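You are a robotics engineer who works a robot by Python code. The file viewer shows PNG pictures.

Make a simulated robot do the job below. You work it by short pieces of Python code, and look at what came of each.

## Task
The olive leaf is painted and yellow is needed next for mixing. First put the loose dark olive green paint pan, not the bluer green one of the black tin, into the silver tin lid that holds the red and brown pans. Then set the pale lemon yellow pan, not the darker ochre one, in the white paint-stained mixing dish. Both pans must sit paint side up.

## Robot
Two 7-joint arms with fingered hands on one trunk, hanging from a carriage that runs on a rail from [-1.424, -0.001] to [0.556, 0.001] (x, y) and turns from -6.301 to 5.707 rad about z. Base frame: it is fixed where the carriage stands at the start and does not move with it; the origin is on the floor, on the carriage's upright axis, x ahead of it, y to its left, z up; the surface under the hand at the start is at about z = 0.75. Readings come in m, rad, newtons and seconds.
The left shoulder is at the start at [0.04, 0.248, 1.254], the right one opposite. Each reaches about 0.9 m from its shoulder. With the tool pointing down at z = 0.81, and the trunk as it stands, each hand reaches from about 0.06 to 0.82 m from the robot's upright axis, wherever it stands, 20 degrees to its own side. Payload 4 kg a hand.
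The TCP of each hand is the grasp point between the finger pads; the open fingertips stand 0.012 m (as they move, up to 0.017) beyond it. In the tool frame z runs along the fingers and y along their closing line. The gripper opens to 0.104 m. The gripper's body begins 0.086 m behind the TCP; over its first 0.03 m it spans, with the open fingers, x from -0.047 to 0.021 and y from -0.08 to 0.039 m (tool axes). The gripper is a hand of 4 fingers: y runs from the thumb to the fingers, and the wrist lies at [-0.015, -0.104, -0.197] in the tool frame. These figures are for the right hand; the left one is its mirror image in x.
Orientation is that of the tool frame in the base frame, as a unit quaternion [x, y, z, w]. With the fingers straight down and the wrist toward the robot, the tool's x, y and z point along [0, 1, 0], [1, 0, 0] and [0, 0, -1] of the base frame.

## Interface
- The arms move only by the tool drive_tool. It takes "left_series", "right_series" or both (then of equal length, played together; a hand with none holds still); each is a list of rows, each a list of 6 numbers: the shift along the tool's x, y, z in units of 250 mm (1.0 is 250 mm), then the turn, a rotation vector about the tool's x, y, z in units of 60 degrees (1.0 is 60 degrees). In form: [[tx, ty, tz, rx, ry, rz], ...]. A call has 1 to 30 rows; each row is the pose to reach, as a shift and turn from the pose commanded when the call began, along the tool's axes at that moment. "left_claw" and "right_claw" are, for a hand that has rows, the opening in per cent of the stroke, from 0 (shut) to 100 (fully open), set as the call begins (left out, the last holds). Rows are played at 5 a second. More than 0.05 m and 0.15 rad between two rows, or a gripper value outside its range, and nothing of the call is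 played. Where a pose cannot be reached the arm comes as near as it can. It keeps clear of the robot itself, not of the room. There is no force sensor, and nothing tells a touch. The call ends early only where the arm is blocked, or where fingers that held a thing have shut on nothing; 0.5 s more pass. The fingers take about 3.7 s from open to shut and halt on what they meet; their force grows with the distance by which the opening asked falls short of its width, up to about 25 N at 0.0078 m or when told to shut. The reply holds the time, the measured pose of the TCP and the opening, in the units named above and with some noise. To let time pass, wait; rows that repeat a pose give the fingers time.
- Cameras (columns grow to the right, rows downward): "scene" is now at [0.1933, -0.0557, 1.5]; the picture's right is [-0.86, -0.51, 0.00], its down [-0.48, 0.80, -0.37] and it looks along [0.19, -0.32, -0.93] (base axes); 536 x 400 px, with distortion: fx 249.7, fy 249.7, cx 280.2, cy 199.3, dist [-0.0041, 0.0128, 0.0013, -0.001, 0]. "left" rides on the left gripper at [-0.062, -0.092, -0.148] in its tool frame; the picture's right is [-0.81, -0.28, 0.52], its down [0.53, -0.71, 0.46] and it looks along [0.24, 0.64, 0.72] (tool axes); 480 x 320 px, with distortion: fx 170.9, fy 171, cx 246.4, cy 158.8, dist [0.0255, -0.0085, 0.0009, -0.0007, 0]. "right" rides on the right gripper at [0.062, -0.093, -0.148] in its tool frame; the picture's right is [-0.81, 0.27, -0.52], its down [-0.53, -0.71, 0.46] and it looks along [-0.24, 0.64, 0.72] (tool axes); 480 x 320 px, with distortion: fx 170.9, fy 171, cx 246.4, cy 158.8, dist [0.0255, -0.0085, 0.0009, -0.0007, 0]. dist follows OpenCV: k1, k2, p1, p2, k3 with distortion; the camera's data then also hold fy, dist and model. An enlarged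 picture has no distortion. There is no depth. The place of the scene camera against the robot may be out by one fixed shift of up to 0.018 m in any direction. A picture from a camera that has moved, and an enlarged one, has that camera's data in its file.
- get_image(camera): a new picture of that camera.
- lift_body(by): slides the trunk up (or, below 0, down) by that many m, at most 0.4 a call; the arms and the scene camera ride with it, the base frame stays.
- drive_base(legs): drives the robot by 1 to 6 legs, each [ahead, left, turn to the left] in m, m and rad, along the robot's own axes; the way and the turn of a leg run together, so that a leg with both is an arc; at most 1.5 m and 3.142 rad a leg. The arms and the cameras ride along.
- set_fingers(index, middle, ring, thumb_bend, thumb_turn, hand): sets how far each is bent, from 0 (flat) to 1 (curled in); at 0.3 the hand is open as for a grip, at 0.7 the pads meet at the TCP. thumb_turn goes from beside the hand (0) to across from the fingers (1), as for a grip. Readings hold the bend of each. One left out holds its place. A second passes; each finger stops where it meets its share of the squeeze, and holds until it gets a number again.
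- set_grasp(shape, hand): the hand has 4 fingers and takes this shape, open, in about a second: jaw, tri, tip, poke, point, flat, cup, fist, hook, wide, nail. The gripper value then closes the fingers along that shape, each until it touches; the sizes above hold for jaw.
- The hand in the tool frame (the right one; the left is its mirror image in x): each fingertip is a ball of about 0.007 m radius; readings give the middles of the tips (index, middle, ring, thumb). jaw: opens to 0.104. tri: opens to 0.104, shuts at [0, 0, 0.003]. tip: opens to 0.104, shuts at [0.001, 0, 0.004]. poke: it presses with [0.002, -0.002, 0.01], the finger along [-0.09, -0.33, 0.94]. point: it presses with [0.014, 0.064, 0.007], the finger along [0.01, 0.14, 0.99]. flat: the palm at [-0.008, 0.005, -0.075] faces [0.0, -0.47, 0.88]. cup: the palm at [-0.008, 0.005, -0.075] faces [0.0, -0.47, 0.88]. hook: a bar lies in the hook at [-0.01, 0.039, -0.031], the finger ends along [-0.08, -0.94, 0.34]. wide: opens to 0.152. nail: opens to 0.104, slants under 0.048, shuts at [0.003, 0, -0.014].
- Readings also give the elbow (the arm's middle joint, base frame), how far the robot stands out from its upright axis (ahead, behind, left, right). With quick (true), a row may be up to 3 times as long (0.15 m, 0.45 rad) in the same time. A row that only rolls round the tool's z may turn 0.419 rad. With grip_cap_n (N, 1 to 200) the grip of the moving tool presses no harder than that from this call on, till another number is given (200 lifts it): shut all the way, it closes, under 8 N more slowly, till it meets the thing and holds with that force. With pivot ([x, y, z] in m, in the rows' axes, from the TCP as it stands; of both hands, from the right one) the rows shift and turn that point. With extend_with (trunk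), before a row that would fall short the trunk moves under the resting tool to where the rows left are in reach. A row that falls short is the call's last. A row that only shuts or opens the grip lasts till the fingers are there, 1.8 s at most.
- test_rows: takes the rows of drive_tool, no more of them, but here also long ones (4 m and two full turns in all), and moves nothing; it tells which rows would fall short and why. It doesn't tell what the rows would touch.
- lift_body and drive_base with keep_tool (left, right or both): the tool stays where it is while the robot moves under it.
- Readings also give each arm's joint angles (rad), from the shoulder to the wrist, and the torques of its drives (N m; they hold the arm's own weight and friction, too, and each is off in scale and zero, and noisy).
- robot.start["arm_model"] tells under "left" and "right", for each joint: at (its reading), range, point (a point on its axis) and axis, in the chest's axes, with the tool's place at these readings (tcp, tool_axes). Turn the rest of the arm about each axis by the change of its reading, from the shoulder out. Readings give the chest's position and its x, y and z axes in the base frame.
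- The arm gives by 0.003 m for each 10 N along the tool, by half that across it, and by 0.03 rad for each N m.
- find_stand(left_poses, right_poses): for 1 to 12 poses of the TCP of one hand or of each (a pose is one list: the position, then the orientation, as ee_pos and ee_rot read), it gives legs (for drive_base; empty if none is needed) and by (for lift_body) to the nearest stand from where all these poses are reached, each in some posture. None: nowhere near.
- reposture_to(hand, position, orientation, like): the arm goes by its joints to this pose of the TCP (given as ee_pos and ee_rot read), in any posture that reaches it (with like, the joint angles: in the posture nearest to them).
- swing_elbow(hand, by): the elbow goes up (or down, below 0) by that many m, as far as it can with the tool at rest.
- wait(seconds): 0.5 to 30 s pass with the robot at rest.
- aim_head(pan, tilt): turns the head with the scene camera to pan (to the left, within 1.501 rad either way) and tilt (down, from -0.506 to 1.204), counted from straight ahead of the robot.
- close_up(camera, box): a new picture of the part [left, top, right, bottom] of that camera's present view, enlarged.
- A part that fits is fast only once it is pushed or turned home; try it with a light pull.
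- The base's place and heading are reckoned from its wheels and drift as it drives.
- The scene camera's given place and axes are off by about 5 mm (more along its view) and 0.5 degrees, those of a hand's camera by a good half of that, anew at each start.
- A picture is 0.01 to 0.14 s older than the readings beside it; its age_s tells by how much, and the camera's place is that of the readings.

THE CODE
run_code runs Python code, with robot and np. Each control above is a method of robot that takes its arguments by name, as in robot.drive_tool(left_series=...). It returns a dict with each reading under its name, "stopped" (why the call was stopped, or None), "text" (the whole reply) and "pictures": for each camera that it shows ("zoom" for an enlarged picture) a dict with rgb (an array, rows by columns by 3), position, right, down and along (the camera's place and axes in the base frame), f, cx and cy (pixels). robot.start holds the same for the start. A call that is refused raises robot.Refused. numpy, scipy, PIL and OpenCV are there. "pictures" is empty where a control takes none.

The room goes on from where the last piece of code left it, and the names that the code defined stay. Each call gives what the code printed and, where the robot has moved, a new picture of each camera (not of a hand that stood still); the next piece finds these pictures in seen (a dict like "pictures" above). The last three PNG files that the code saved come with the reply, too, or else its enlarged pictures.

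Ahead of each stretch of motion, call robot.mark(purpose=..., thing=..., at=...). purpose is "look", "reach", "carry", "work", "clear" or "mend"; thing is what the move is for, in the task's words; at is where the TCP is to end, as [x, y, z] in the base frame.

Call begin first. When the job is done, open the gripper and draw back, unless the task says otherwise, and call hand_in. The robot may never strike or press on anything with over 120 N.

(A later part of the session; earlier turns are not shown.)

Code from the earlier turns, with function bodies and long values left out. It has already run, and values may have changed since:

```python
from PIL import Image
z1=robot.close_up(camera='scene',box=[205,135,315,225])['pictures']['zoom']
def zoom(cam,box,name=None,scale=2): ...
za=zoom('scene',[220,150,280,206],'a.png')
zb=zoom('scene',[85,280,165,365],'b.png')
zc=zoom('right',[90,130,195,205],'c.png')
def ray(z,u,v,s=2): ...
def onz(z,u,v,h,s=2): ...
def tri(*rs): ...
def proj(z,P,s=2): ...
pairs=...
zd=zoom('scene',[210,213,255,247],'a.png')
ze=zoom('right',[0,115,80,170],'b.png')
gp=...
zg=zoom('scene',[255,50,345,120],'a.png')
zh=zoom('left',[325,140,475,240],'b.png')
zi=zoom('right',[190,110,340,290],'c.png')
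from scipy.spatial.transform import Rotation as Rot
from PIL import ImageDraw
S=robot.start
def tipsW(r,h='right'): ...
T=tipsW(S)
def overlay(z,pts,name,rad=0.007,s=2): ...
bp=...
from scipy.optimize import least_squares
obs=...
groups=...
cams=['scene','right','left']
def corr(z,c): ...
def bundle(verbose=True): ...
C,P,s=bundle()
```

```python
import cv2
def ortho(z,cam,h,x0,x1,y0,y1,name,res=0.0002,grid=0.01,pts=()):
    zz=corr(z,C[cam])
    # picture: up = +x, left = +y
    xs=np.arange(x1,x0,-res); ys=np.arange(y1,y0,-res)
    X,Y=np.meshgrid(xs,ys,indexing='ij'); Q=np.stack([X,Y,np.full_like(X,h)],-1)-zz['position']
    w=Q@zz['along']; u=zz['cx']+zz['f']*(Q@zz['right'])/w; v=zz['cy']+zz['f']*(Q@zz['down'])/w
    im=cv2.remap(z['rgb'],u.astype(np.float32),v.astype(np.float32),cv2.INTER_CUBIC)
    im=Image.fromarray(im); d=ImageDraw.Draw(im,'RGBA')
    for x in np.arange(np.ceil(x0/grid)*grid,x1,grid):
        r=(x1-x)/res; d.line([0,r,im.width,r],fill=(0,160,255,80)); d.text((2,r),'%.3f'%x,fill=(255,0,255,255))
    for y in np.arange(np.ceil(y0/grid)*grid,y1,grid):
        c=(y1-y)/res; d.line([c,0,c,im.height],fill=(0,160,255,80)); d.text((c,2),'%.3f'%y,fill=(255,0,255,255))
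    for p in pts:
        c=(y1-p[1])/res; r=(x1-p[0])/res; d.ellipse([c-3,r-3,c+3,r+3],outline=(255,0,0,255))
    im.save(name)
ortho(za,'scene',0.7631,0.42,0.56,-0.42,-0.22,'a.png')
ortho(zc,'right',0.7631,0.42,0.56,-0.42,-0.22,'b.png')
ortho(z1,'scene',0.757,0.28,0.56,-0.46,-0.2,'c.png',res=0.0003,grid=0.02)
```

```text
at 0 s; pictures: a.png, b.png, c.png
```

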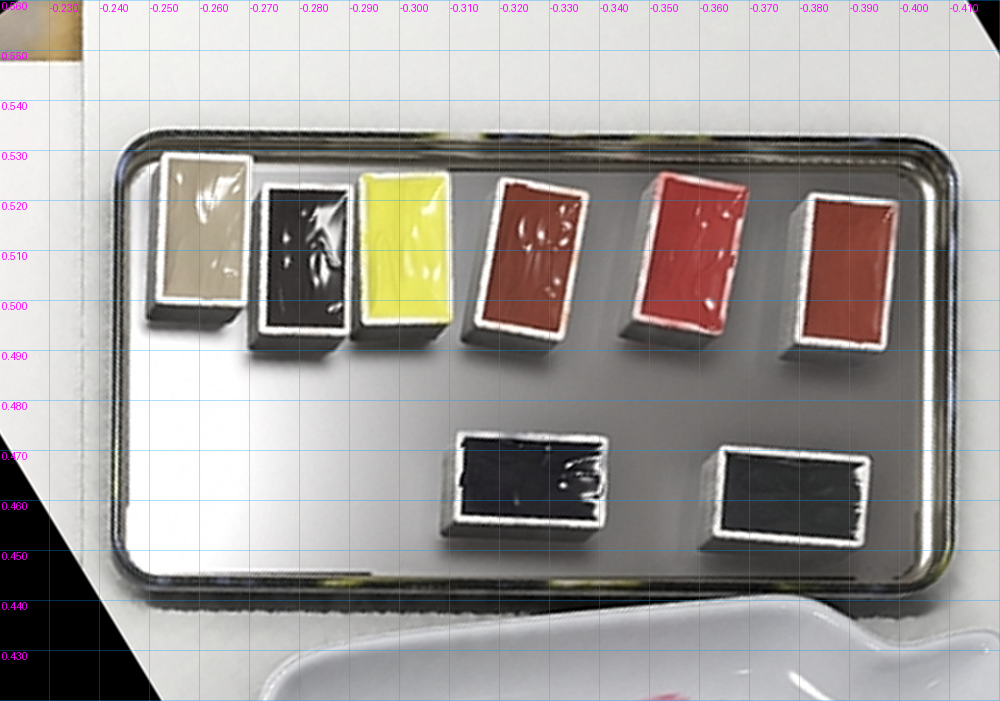

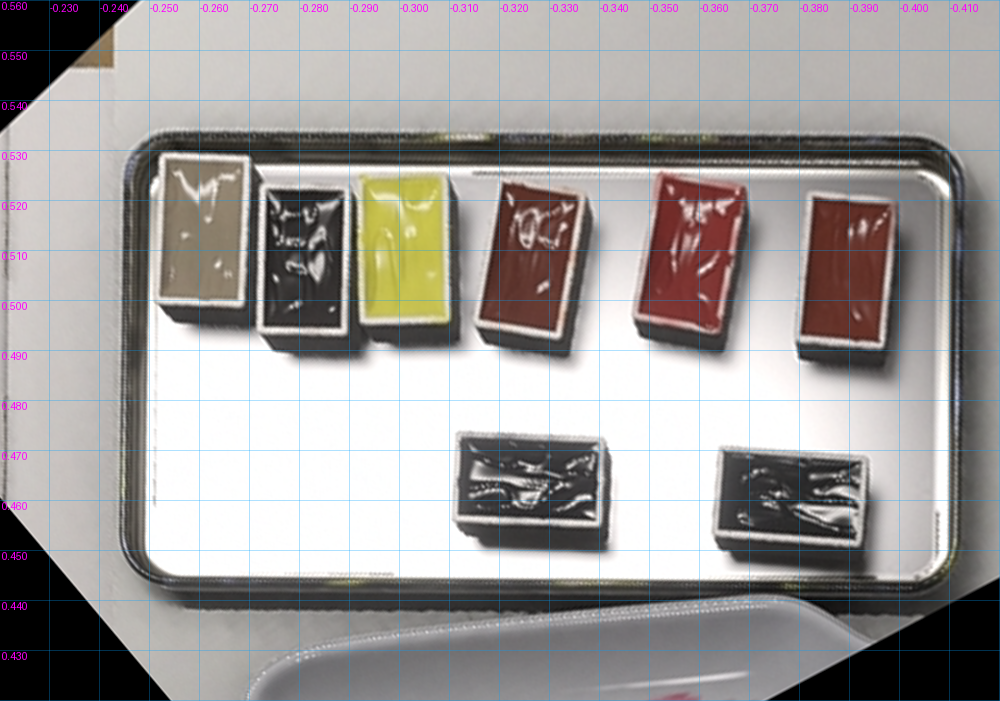

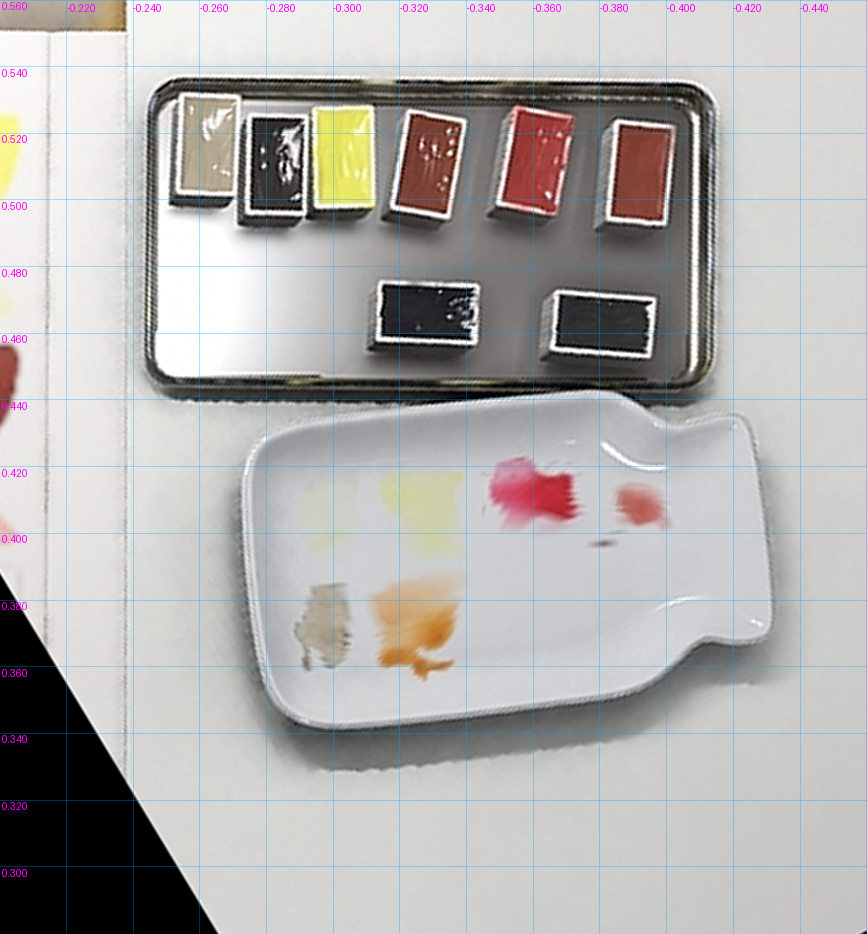

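```python
R0=Rot.from_matrix(np.array([[0,1,0],[1,0,0],[0,0,-1]]).T)
def RY(deg): return Rot.from_euler('z',deg,degrees=True)*R0
cmd={'p':np.array([0.4083,-0.4628,1.0303]),'R':R0}
def rows_for(poses):
    Ri=cmd['R'].inv()
    return [list(Ri.apply(p-cmd['p'])/0.25)+list((Ri*R).as_rotvec()/np.radians(60)) for p,R in poses]
def seg(p0,Ra,p1,Rb,n,ease=True):
    out=[];rv=(Ra.inv()*Rb).as_rotvec()
    for i in range(1,n+1):
        t=i/n
        if ease: t=0.35*t+0.65*(3*t*t-2*t**3)
        out.append((np.array(p0)+(np.array(p1)-p0)*t,Ra*Rot.from_rotvec(rv*t)))
    return out
def show(r):
    print('stopped',r['stopped'],'t',r['t'])
    for k in ['right_ee_pos','right_ee_rot','right_gripper_width','right_bend','right_fingertips','right_joint angles','right_joint torques','right_elbow','chest position']: print(k,r.get(k))
    print('cmd',cmd['p'],'err',np.array(r['right_ee_pos'])-cmd['p'],'roterr',(Rot.from_quat(r['right_ee_rot'])*cmd['R'].inv()).as_rotvec())
    print('tipsW',tipsW(r))
def play(poses,**kw):
    r=robot.drive_tool(right_series=[[float(a) for a in x] for x in rows_for(poses)],**kw)
    cmd['p'],cmd['R']=poses[-1]
    if r['stopped']: print(r['text'])
    show(r); return r
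G=np.mean([P[k] for k in ['g1','g2','g3','g4']],0); d=P['g1']+P['g4']-P['g2']-P['g3']; d2=P['g3']+P['g4']-P['g2']-P['g1']
print(G,np.degrees(np.arctan2(d[1],d[0])),np.degrees(np.arctan2(d2[1],d2[0])))
gy=102.3
ps=seg(cmd['p'],R0,[G[0],G[1],0.80],RY(gy),18)
ps2=ps+[(np.array([G[0],G[1],0.75]),RY(gy)),(np.array([G[0],G[1],0.79]),RY(gy)),(np.array([0.469,-0.278,0.79]),RY(89)),(np.array([0.469,-0.278,0.75]),RY(89)),(np.array([0.469,-0.278,0.80]),RY(89)),(np.array([0.51,-0.30,0.80]),RY(0)),(np.array([0.51,-0.30,0.75]),RY(0)),(np.array([0.39,-0.35,0.80]),RY(0)),(np.array([0.39,-0.35,0.75]),RY(0))]
print(robot.test_rows(right_series=rows_for(ps2))['text'])
```

```text
[ 0.4333 -0.151   0.7617] 12.552985972615733 101.85919268416407
every row is in reach
right fingertips at the last pose, as now bent (base frame): [[0.448, -0.344, 0.747], [0.449, -0.361, 0.746], [0.449, -0.378, 0.75], [0.331, -0.35, 0.748]]
at 0 s; pictures: scene
```

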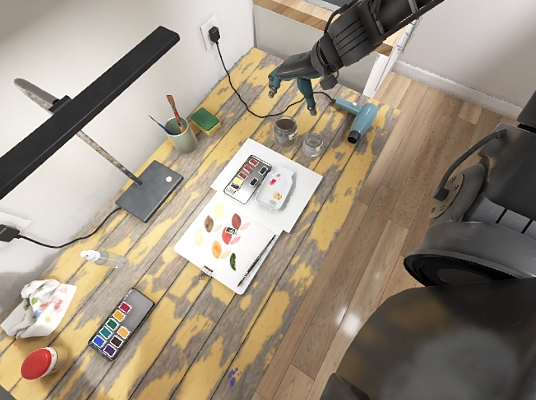

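```python
robot.mark(purpose='reach',thing='loose dark olive green paint pan',at=[float(G[0]),float(G[1]),0.755])
r=robot.set_grasp(shape='nail',hand='right'); show(r)
r=play(seg(cmd['p'],R0,[G[0]+0.002,G[1],0.795],RY(gy),18),right_claw=30)
```

```text
stopped None t 0.9
right_ee_pos [0.4084, -0.4628, 1.0308]
right_ee_rot [0.708, 0.707, 0.001, 0.0]
right_gripper_width 0.1033
right_bend [0.31, 0.9, 0.92, 0.3, 0.97]
right_fingertips [[-0.0009, 0.0583, 0.0029], [-0.0089, -0.0035, -0.0419], [-0.0244, -0.007, -0.0502], [0.0, -0.0589, 0.0018]]
right_joint angles [-0.037, 2.464, -0.621, 2.241, 0.934, -0.033, 1.323]
right_joint torques [8.93, 16.09, 3.74, -2.29, -0.1, 0.09, 0.16]
right_elbow [0.0714, -0.4644, 1.4965]
chest position [-0.0001, 0.0008, 1.2538]
cmd [ 0.4083 -0.4628  1.0303] err [0.0001 0.     0.0005] roterr [ 0.0014 -0.0014 -0.0014]
tipsW [[ 0.4667 -0.4638  1.028 ]
 [ 0.4048 -0.4718  1.0727]
 [ 0.4013 -0.4873  1.081 ]
 [ 0.3495 -0.4627  1.0289]]
stopped None t 6.4
right_ee_pos [0.4357, -0.1524, 0.7929]
right_ee_rot [-0.109, 0.994, 0.001, -0.001]
right_gripper_width 0.0307
right_bend [0.7, 0.93, 0.95, 0.5, 1.0]
right_fingertips [[0.0019, 0.0224, -0.0138], [-0.0096, -0.0037, -0.0467], [-0.0253, -0.0076, -0.0567], [0.0019, -0.0232, -0.015]]
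right_joint angles [0.51, 0.723, -0.86, 1.635, 1.463, -1.25, -1.257]
right_joint torques [16.85, 6.67, 5.5, 3.66, 0.23, 0.03, 0.23]
right_elbow [0.1859, -0.4453, 1.0366]
chest position [-0.0001, 0.0007, 1.2536]
cmd [ 0.4353 -0.151   0.795 ] err [ 0.0004 -0.0014 -0.0021] roterr [0.0018 0.0022 0.0038]
tipsW [[ 0.429  -0.131   0.8068]
 [ 0.446  -0.154   0.8396]
 [ 0.4622 -0.1544  0.8495]
 [ 0.4389 -0.1755  0.8079]]
at 6 s; pictures: scene, right
```

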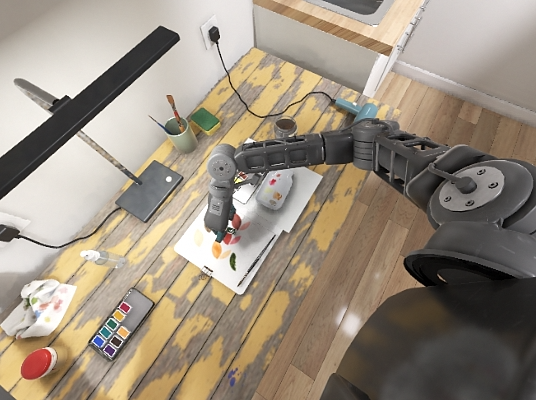

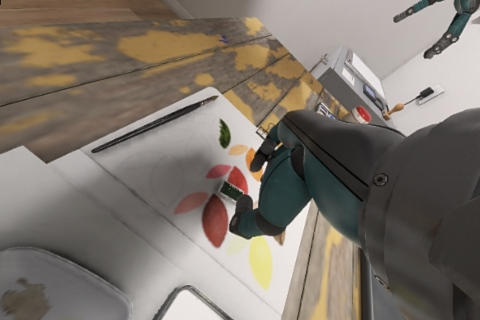

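```python
r1=r
h1=zoom('right',[165,155,285,255],'a.png')
h2=zoom('right',[205,172,255,208],'b.png')
s1=zoom('scene',[198,205,258,255],'c.png')
```

```text
at 6 s; pictures: a.png, b.png, c.png
```

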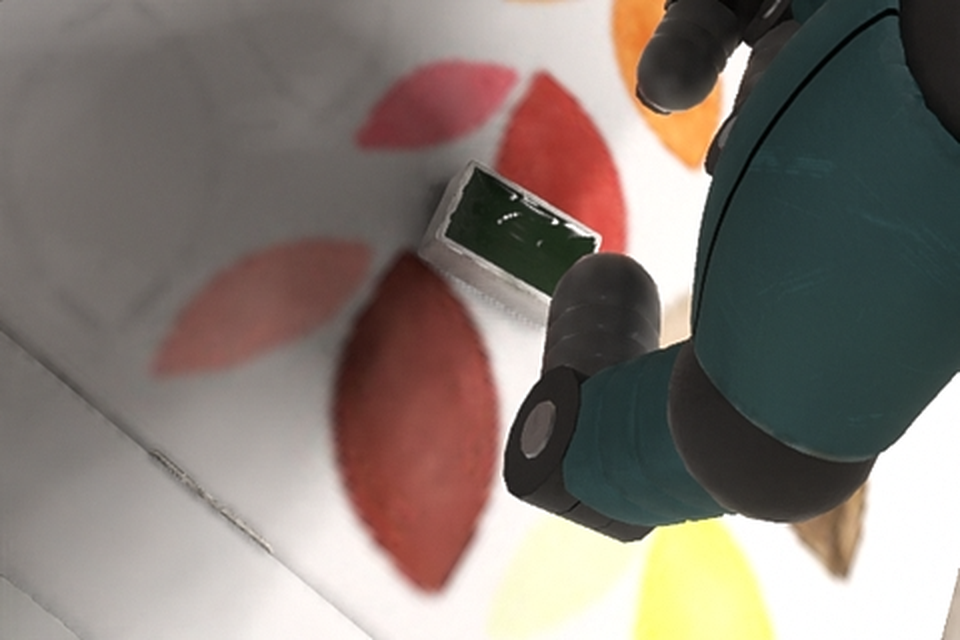

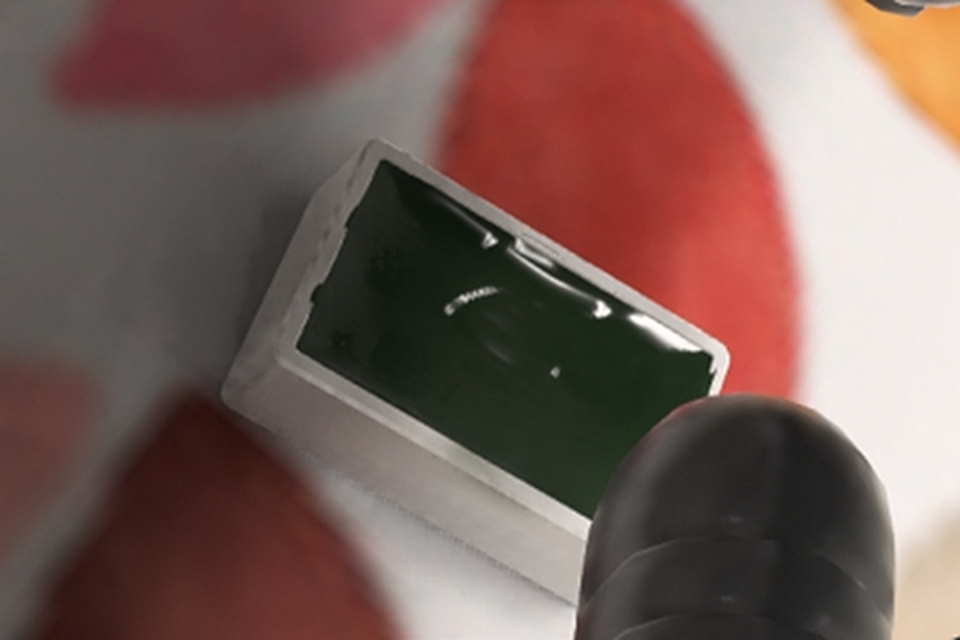

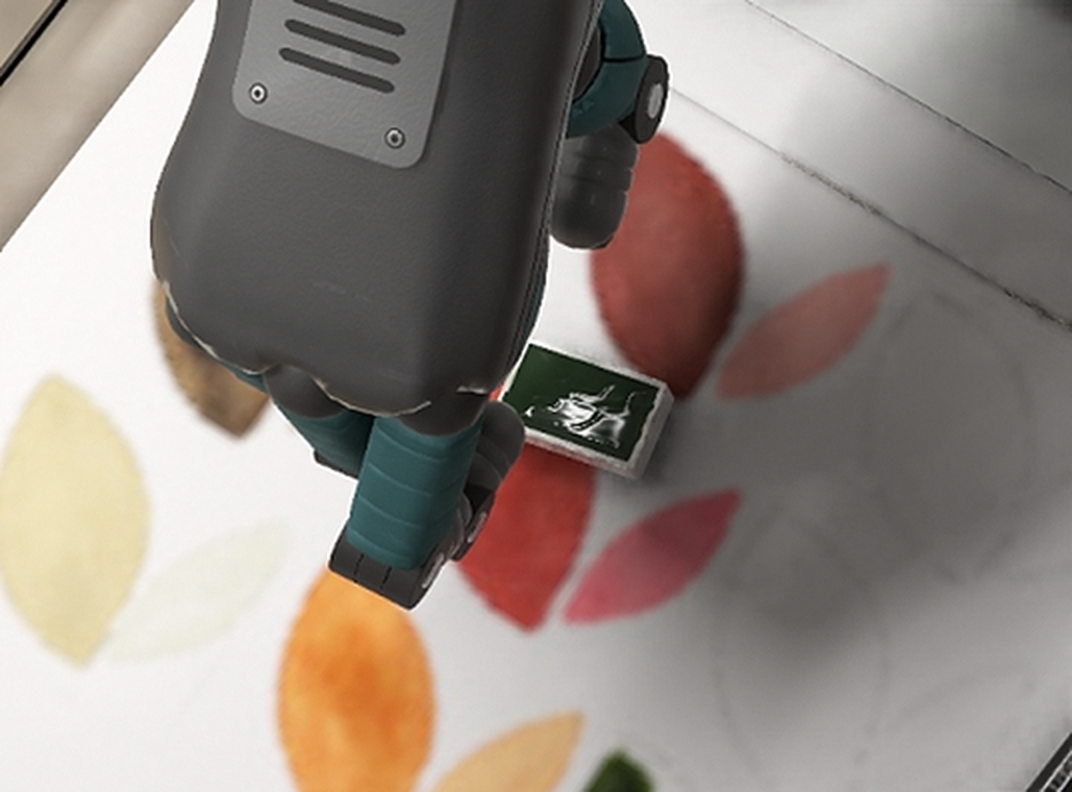

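```python
T1=tipsW(r1)
obs+=[('right',h2,'g3',375,135,8),('right',h2,'g2',276,360,8),('right',h2,'g4',733,350,8),
('right',h1,'leafRbot',542,69,5),('right',h1,'maroontop',433,597,6),('right',h1,'maroonbot',408,248,6),('right',h1,'pink',354,141,6),('right',h1,'orange',696,171,6),
('right',h1,T1[0],677,70,5),('right',h1,T1[3],606,306,6),('scene',s1,T1[0],490,434,6),('scene',s1,T1[3],585,214,6),
('scene',s1,'g2',667,383,3),('scene',s1,'g3',633,467,3)]
C,P,s=bundle()
overlay(corr(h1,C['right']),[T1[0],T1[3]],'a.png',rad=0.0074); overlay(corr(s1,C['scene']),[T1[0],T1[3]],'b.png',rad=0.0074)
print(h1['position'],h2['position'],s1['position'])
```

```text
cost 17.55322080227354 103 max 2.252293325155847
{'scene': array([-0.0043, -0.0117, -0.01  , -0.0024, -0.0003, -0.0031]), 'right': array([-0.    ,  0.0036, -0.0004,  0.0003, -0.003 ,  0.0014]), 'left': array([-0.0004, -0.0021, -0.0033,  0.0037,  0.0024,  0.0003])}
{'pantop': (np.float64(0.7683), np.float64(0.0016)), 'gtop': (np.float64(0.7674), np.float64(0.0012)), 'page': (np.float64(0.7575), np.float64(0.0014)), 'btop': (np.float64(0.7655), np.float64(0.0028))}
y1 [ 0.5212 -0.3073  0.7683] [0.001  0.0007 0.0016]
y2 [ 0.492  -0.3082  0.7683] [0.0009 0.0007 0.0016]
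y3 [ 0.4917 -0.2905  0.7683] [0.0009 0.0007 0.0016]
y4 [ 0.5214 -0.2899  0.7685] [0.001  0.0007 0.0016]
r1 [ 0.5157 -0.3964  0.7684] [0.0011 0.0008 0.0017]
r2 [ 0.4868 -0.3936  0.7684] [0.001  0.0007 0.0017]
r3 [ 0.4877 -0.3763  0.7684] [0.001  0.0007 0.0017]
r4 [ 0.5176 -0.3793  0.7684] [0.0011 0.0008 0.0017]
b1 [ 0.525  -0.2682  0.7683] [0.001  0.0007 0.0016]
b2 [ 0.4954 -0.267   0.7683] [0.0009 0.0007 0.0016]
b3 [ 0.4965 -0.2496  0.7683] [0.0009 0.0007 0.0016]
b4 [ 0.5259 -0.2504  0.7683] [0.001  0.0007 0.0016]
g1 [ 0.4472 -0.155   0.7673] [0.0006 0.0007 0.0013]
g2 [ 0.4186 -0.1615  0.7673] [0.0005 0.0006 0.0013]
g3 [ 0.4148 -0.1442  0.7674] [0.0005 0.0007 0.0012]
g4 [ 0.4436 -0.1379  0.7675] [0.0006 0.0007 0.0013]
leafRtop [ 0.4549 -0.1527  0.7575] [0.001  0.001  0.0015]
leafRbot [ 0.4155 -0.1092  0.7575] [0.0008 0.001  0.0015]
maroontop [ 0.4545 -0.2041  0.7575] [0.0008 0.0008 0.0015]
maroonbot [ 0.4168 -0.1616  0.7575] [0.0008 0.0009 0.0015]
orange [ 0.456  -0.1016  0.7576] [0.0009 0.001  0.0015]
yel [ 0.4861 -0.1619  0.7575] [0.0011 0.001  0.0015]
pink [ 0.3969 -0.1524  0.7575] [0.0007 0.0009 0.0015]
m1 [0.5681 0.1668 0.7654] [0.0019 0.0018 0.0028]
m2 [0.5396 0.1673 0.7654] [0.0018 0.0018 0.0028]
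m3 [0.539  0.1849 0.7654] [0.0018 0.0018 0.0028]
m4 [0.5681 0.1853 0.7655] [0.0019 0.0018 0.0028]
bl1 [0.5685 0.2606 0.7655] [0.002  0.0022 0.0029]
bl2 [0.5392 0.2608 0.7655] [0.0019 0.0021 0.0028]
bl3 [0.5392 0.2782 0.7655] [0.0019 0.0022 0.0029]
bl4 [0.5691 0.278  0.7655] [0.002  0.0023 0.0029]
p2 [0.4998 0.2608 0.7655] [0.0017 0.0021 0.0028]
p3 [0.4997 0.2784 0.7655] [0.0017 0.0022 0.0028]
o2 [0.4999 0.2141 0.7654] [0.0017 0.0019 0.0028]
[ 0.3968 -0.2556  0.9428] [ 0.3968 -0.2556  0.9428] [ 0.1933 -0.0557  1.4998]
at 6 s; pictures: a.png, b.png
```

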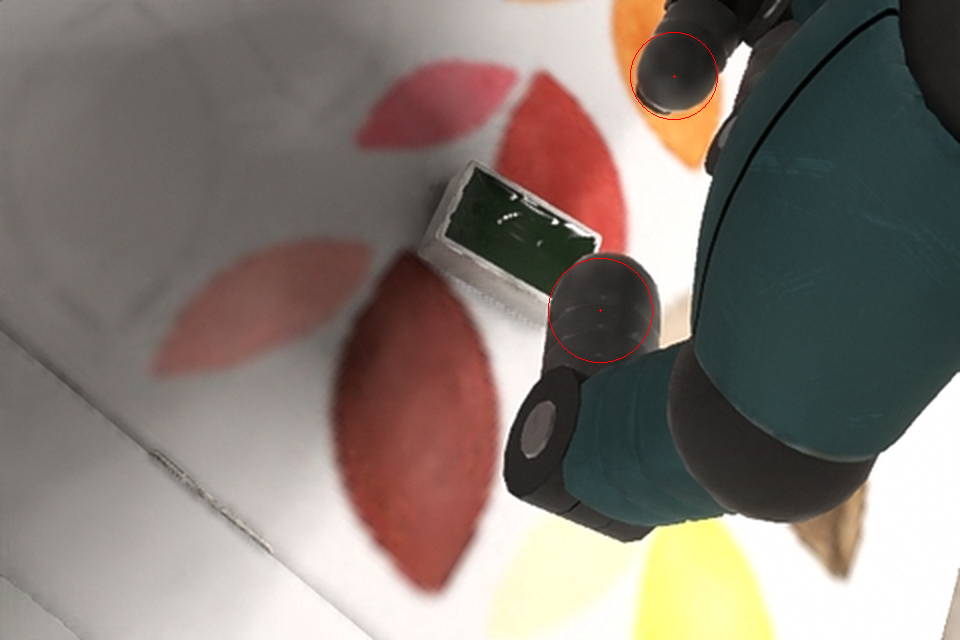

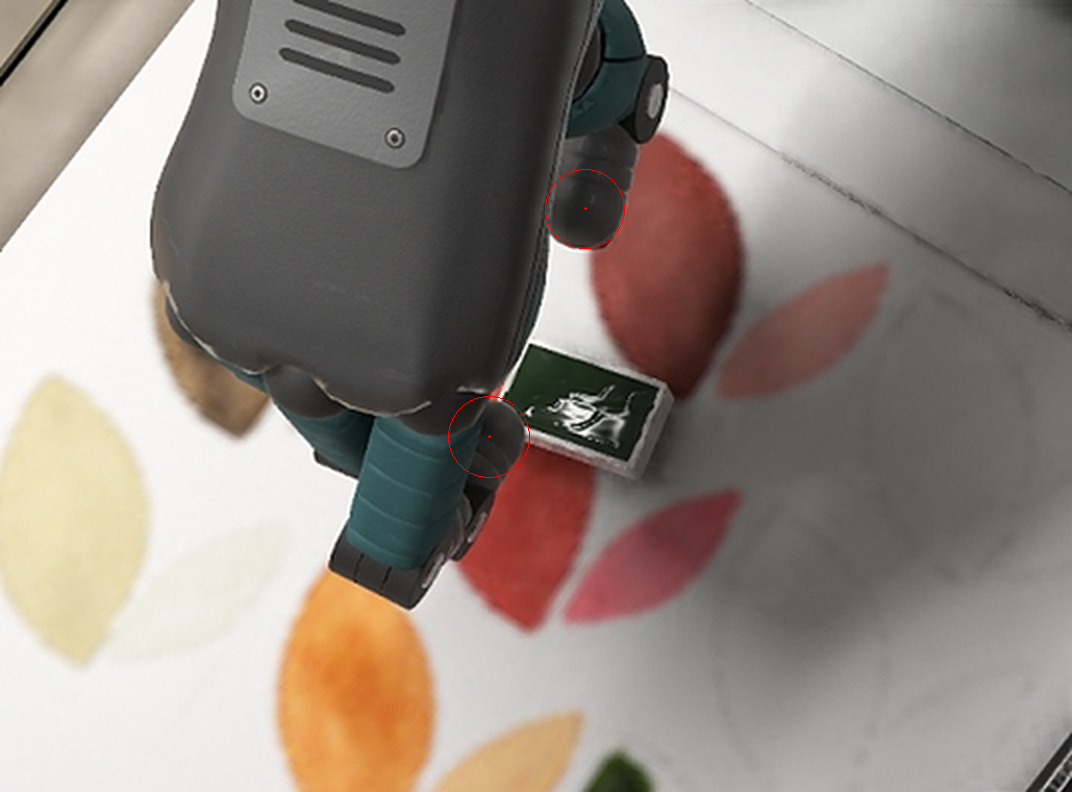

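```python
r=play(seg(cmd['p'],cmd['R'],[0.4328,-0.1484,0.7555],RY(gy),5)); r2=r
h3=zoom('right',[200,155,290,245],'a.png')
s2=zoom('scene',[208,210,258,250],'b.png')
T2=tipsW(r2)
overlay(corr(h3,C['right']),[T2[0],T2[3]]+[P[k] for k in ['g1','g2','g3','g4']],'c.png',rad=0.001)
```

```text
stopped None t 7.8
right_ee_pos [0.4338, -0.1494, 0.7543]
right_ee_rot [-0.109, 0.994, 0.001, -0.001]
right_gripper_width 0.0307
right_bend [0.7, 0.93, 0.95, 0.5, 1.0]
right_fingertips [[0.0019, 0.0224, -0.0138], [-0.0096, -0.0037, -0.0467], [-0.0253, -0.0076, -0.0567], [0.0019, -0.0232, -0.015]]
right_joint angles [0.482, 0.681, -0.88, 1.546, 1.44, -1.204, -1.325]
right_joint torques [16.21, 6.41, 5.34, 3.63, 0.26, 0.06, 0.22]
right_elbow [0.1791, -0.4327, 1.0271]
chest position [-0.0001, 0.0008, 1.2536]
cmd [ 0.4328 -0.1484  0.7555] err [ 0.001  -0.001  -0.0012] roterr [0.0018 0.0022 0.0038]
tipsW [[ 0.4271 -0.128   0.7682]
 [ 0.4441 -0.151   0.801 ]
 [ 0.4603 -0.1514  0.8109]
 [ 0.437  -0.1725  0.7693]]
at 8 s; pictures: scene, right, a.png, b.png, c.png
```

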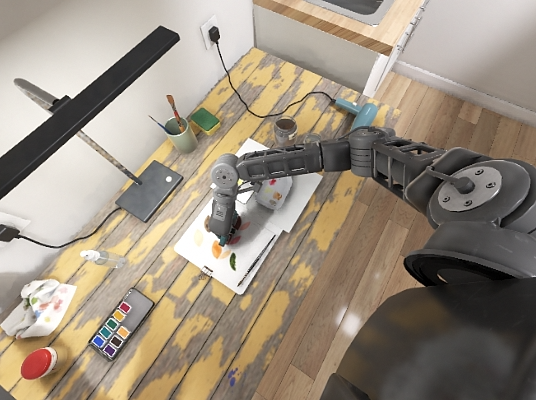

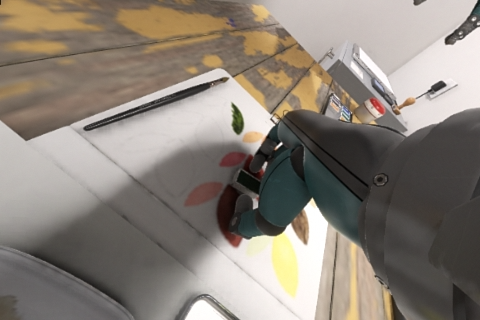

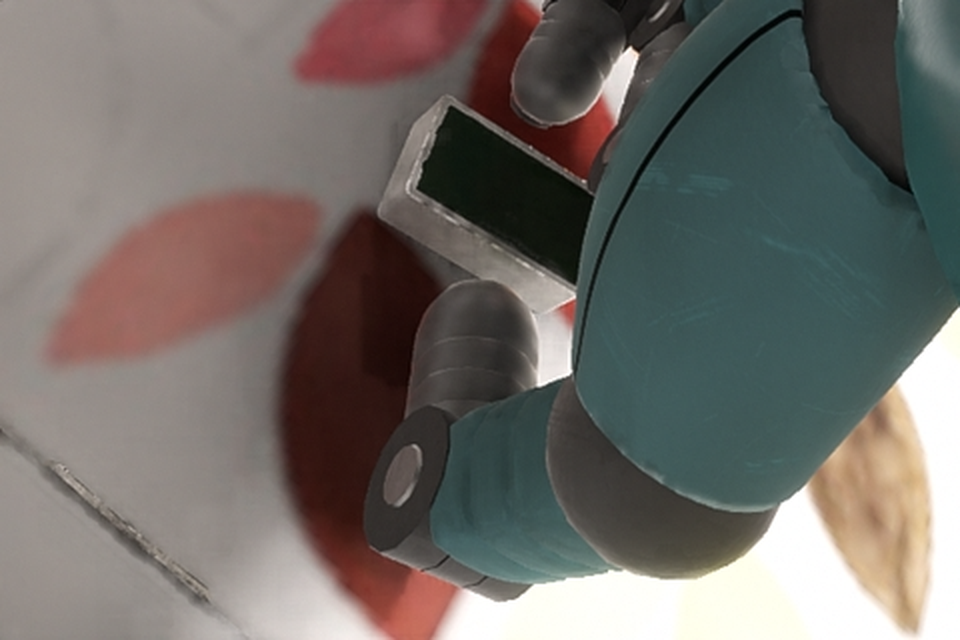

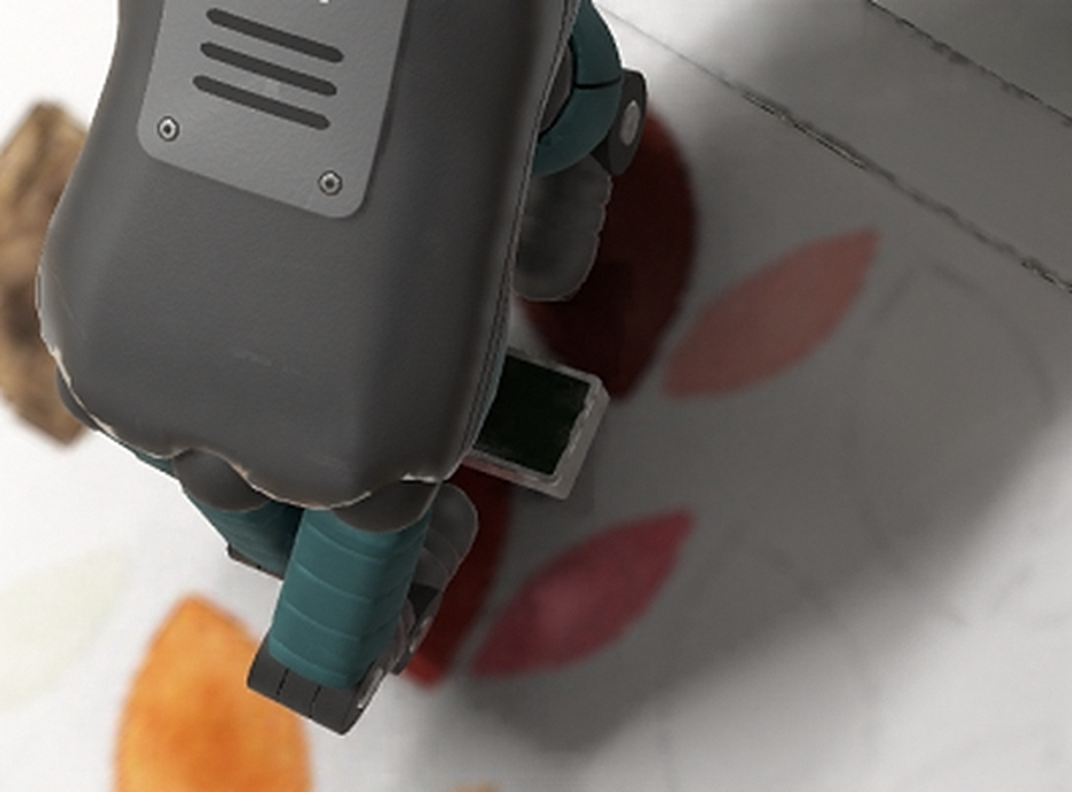

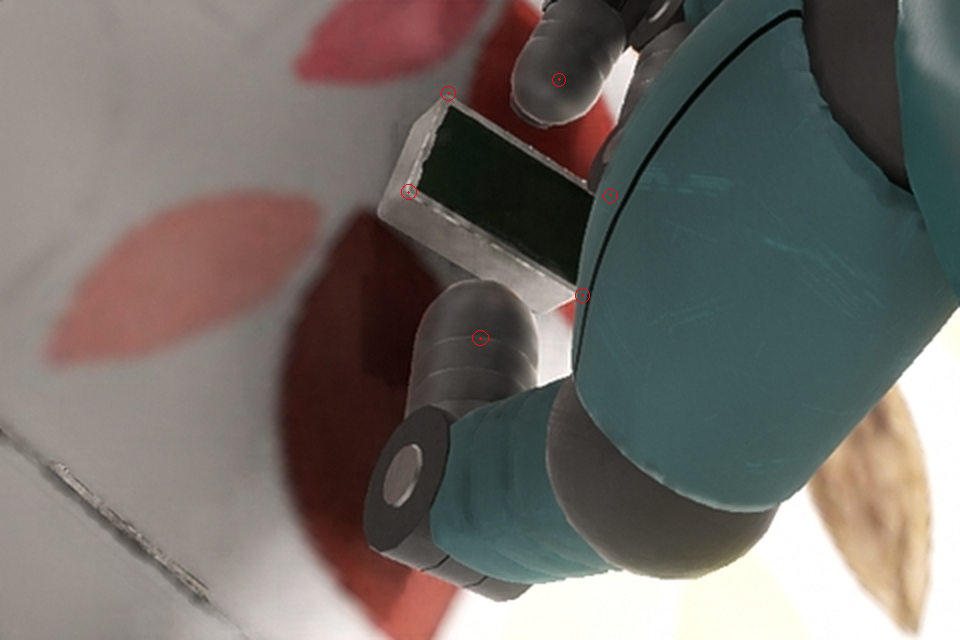

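```python
r=play(seg(cmd['p'],cmd['R'],[0.4322,-0.1481,0.7512],RY(gy),2)); r3=r
h4=zoom('right',[200,155,290,245],'a.png')
```

```text
stopped None t 8.7
right_ee_pos [0.4329, -0.148, 0.7502]
right_ee_rot [-0.108, 0.994, 0.001, -0.001]
right_gripper_width 0.0307
right_bend [0.7, 0.93, 0.95, 0.5, 1.0]
right_fingertips [[0.0019, 0.0224, -0.0138], [-0.0096, -0.0037, -0.0467], [-0.0253, -0.0076, -0.0567], [0.0019, -0.0232, -0.015]]
right_joint angles [0.478, 0.674, -0.883, 1.538, 1.436, -1.197, -1.33]
right_joint torques [15.81, 6.0, 5.04, 3.54, 0.27, 0.03, 0.14]
right_elbow [0.1805, -0.4334, 1.025]
chest position [-0.0001, 0.0008, 1.2536]
cmd [ 0.4322 -0.1481  0.7512] err [ 0.0007  0.0001 -0.001 ] roterr [0.0018 0.0022 0.0018]
tipsW [[ 0.4263 -0.1266  0.7641]
 [ 0.4432 -0.1496  0.7969]
 [ 0.4594 -0.1501  0.8068]
 [ 0.4361 -0.1711  0.7652]]
at 9 s; pictures: scene, right, a.png
```

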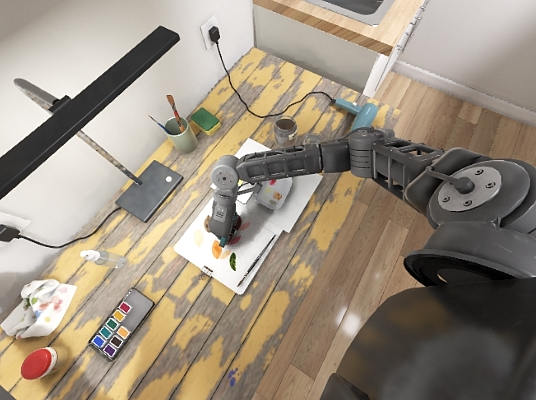

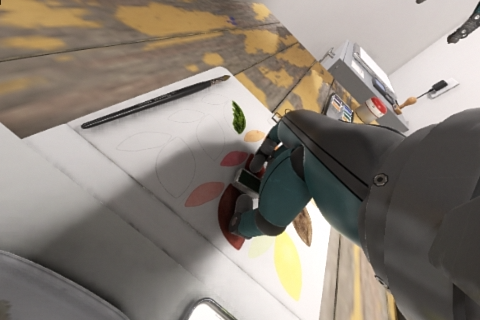

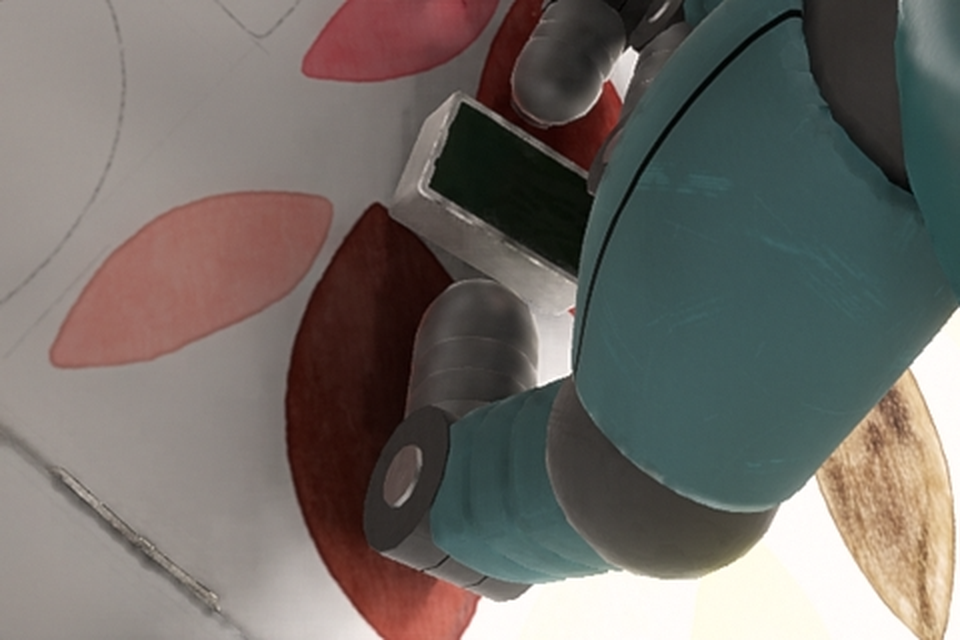

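```python
r=play([(np.array([0.4322,-0.1485,0.7497]),RY(gy))]); r4=r
```

```text
stopped None t 8.9
right_ee_pos [0.4327, -0.148, 0.75]
right_ee_rot [-0.108, 0.994, 0.001, -0.001]
right_gripper_width 0.0307
right_bend [0.7, 0.93, 0.95, 0.5, 1.0]
right_fingertips [[0.0019, 0.0224, -0.0138], [-0.0096, -0.0037, -0.0467], [-0.0253, -0.0076, -0.0567], [0.0019, -0.0232, -0.015]]
right_joint angles [0.476, 0.675, -0.883, 1.539, 1.436, -1.197, -1.33]
right_joint torques [14.84, 7.54, 5.17, 3.56, 0.23, -0.06, 0.12]
right_elbow [0.1794, -0.4318, 1.0246]
chest position [-0.0, 0.0008, 1.2536]
cmd [ 0.4322 -0.1485  0.7497] err [0.0005 0.0005 0.0003] roterr [0.0018 0.0022 0.0018]
tipsW [[ 0.4261 -0.1266  0.7639]
 [ 0.443  -0.1496  0.7967]
 [ 0.4592 -0.1501  0.8066]
 [ 0.4359 -0.1711  0.765 ]]
at 9 s; pictures: scene
```

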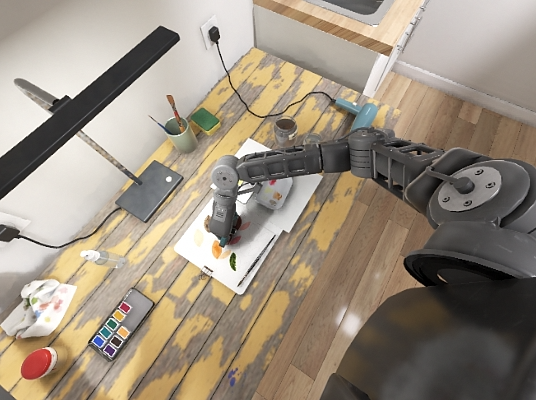

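```python
r=play([(cmd['p'],cmd['R'])],right_claw=0,grip_cap_n=5); r5=r
h5=zoom('right',[200,155,290,245],'a.png')
s5=zoom('scene',[208,210,258,250],'b.png')
```

```text
stopped None t 10.4
right_ee_pos [0.4327, -0.1479, 0.7497]
right_ee_rot [-0.108, 0.994, 0.001, -0.001]
right_gripper_width 0.0141
right_bend [0.73, 0.96, 0.98, 0.5, 1.0]
right_fingertips [[0.0035, 0.013, -0.0142], [-0.0089, -0.0041, -0.0513], [-0.0245, -0.0069, -0.0605], [0.0028, -0.0161, -0.0146]]
right_joint angles [0.476, 0.675, -0.883, 1.538, 1.436, -1.196, -1.332]
right_joint torques [15.23, 6.82, 4.47, 3.15, 0.1, -0.18, 0.14]
right_elbow [0.1798, -0.4346, 1.0255]
chest position [0.0001, 0.0008, 1.2536]
cmd [ 0.4322 -0.1485  0.7497] err [0.0005 0.0006 0.    ] roterr [0.0018 0.0022 0.0018]
tipsW [[ 0.4265 -0.136   0.7639]
 [ 0.4424 -0.1501  0.801 ]
 [ 0.4582 -0.1495  0.8101]
 [ 0.4335 -0.1643  0.7643]]
at 10 s; pictures: scene, right, a.png, b.png
```

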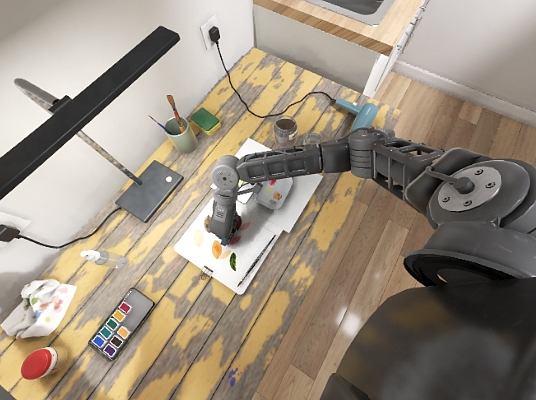

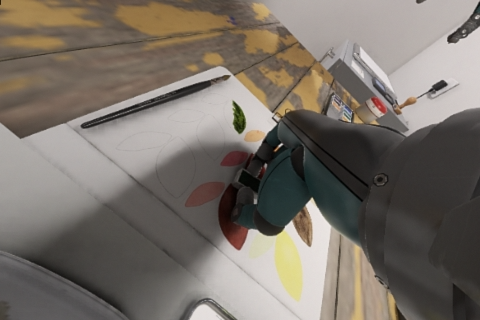

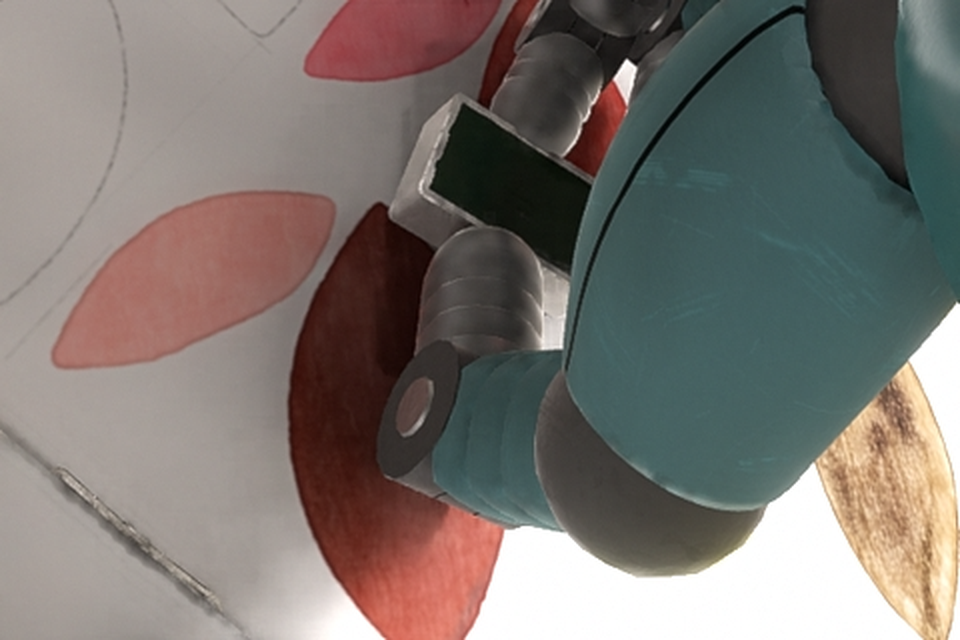

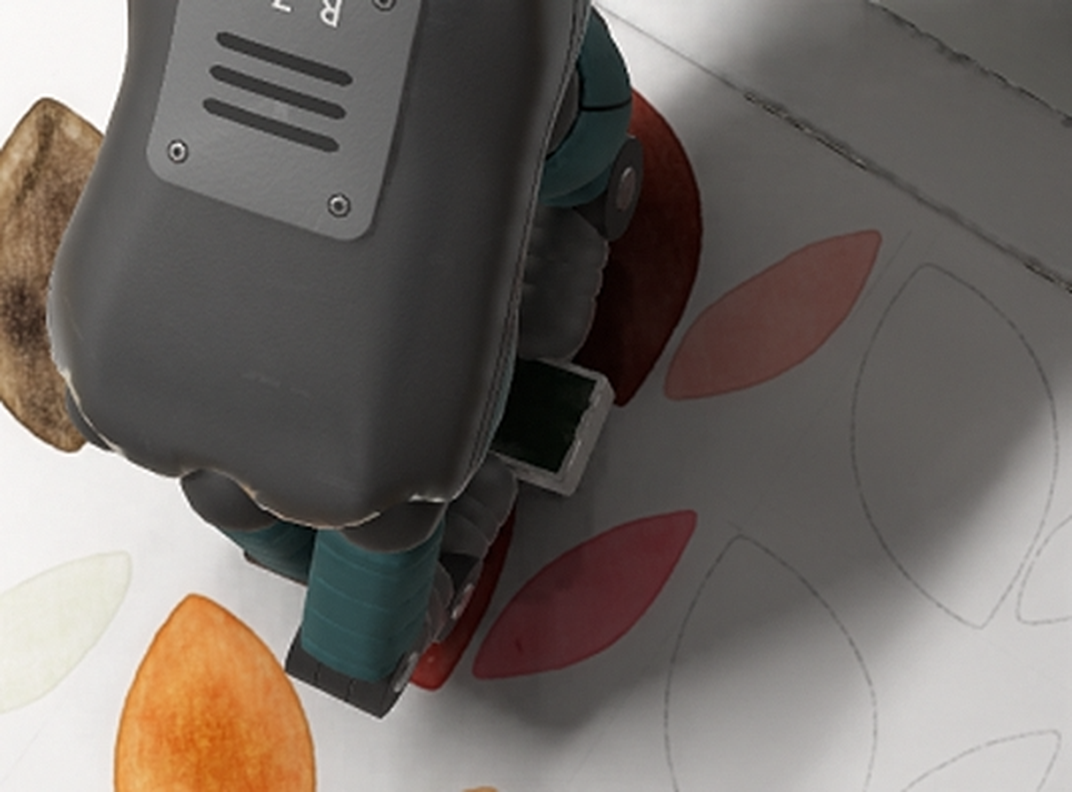

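```python
def totool(r,X): return Rot.from_quat(r['right_ee_rot']).inv().apply(np.array(X)-r['right_ee_pos'])
def tri2(hz,a,sz,b): return tri(ray(corr(hz,C['right']),*a),ray(corr(sz,C['scene']),*b))
for nm,rr,hz,a,sz,b in [('thumb30',r1,h1,(539,428),s1,(656,100)),('index30',r1,h1,(775,8),s1,(478,522)),('thumb30',r2,h3,(403,476),s2,(631,122)),('index30',r2,h3,(660,8),s2,(409,631)),('thumb14',r5,h5,(415,406),s5,(625,188)),('thumb jaw',S,zi,(346,432),zg,(649,657)),('index jaw',S,zi,(437,117),zg,(209,494))]:
    x,e=tri2(hz,a,sz,b); print(nm,totool(rr,x),np.array(e))
ortho(za,'scene',0.7683,0.42,0.56,-0.42,-0.22,'a.png')
ortho(zc,'right',0.7683,0.42,0.56,-0.42,-0.22,'b.png')
```

```text
thumb30 [ 0.0083 -0.0453 -0.0226] [0.0001 0.0001]
index30 [ 0.0013  0.0374 -0.025 ] [0.008 0.008]
thumb30 [ 0.0086 -0.0464 -0.0217] [0.0002 0.0002]
index30 [ 0.0008  0.0374 -0.0235] [0.0068 0.0068]
thumb14 [ 0.0093 -0.039  -0.0212] [0.0003 0.0003]
thumb jaw [ 0.0114 -0.0539 -0.0202] [0.0002 0.0002]
index jaw [ 0.015   0.0519 -0.012 ] [0.0002 0.0002]
at 10 s; pictures: a.png, b.png
```

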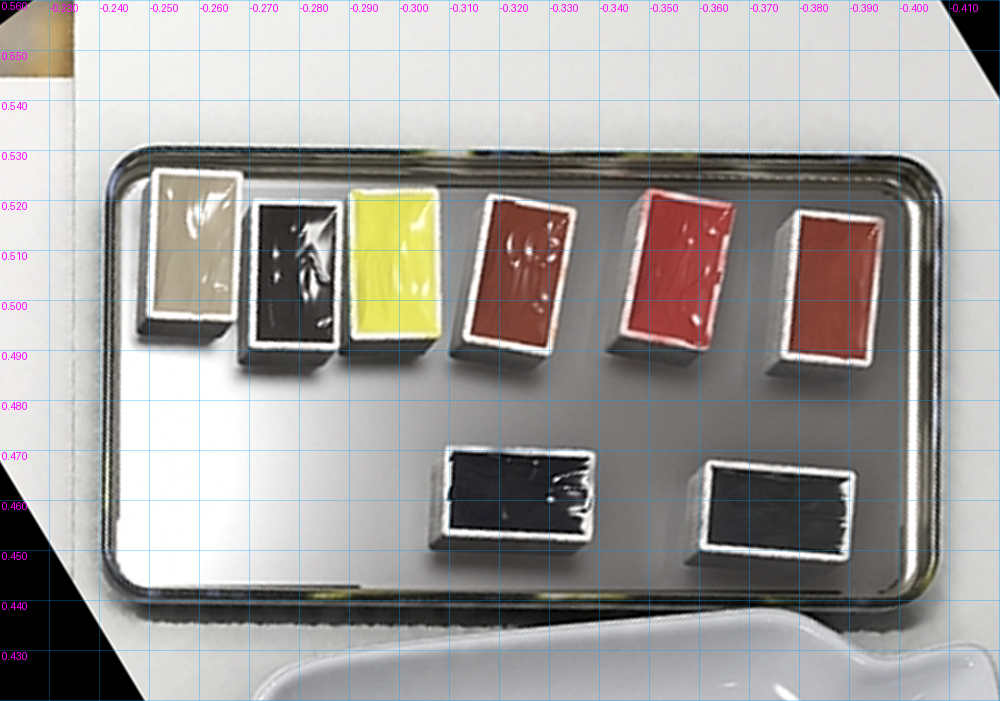

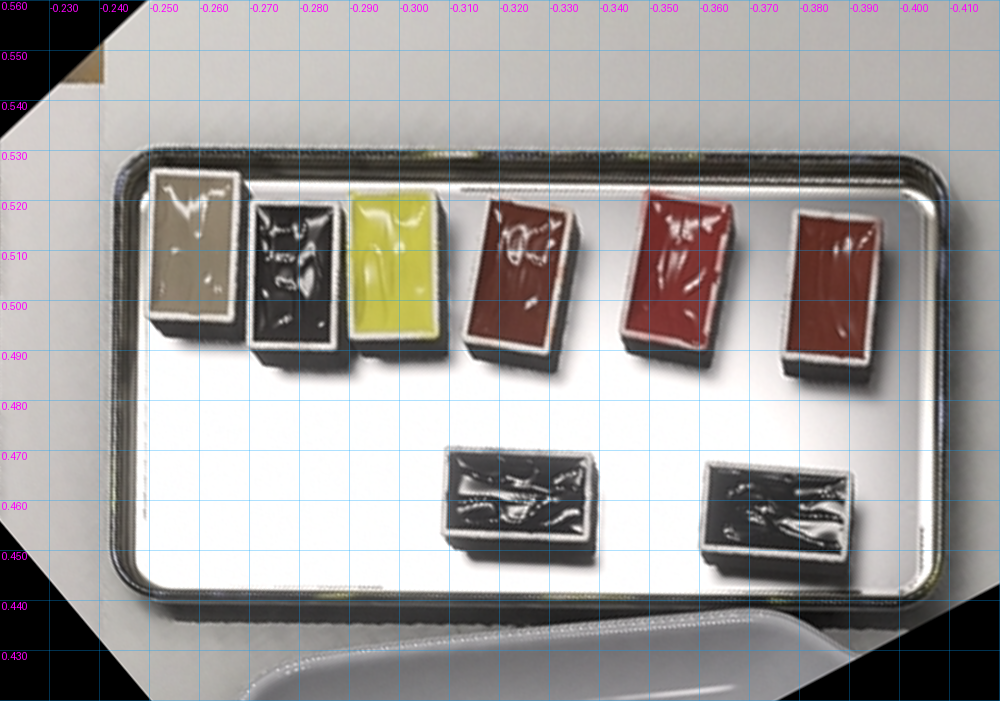

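```python
h6=zoom('right',[215,115,305,205],'a.png')
s6=zoom('scene',[208,218,248,250],'b.png')
for z,n in ((h6,'a.png'),(s6,'b.png')):
    im=(255*(z['rgb']/255.)**0.6).astype(np.uint8); im=Image.fromarray(im); im.resize((im.width*2,im.height*2),Image.LANCZOS).save(n)
```

```text
at 10 s; pictures: a.png, b.png
```

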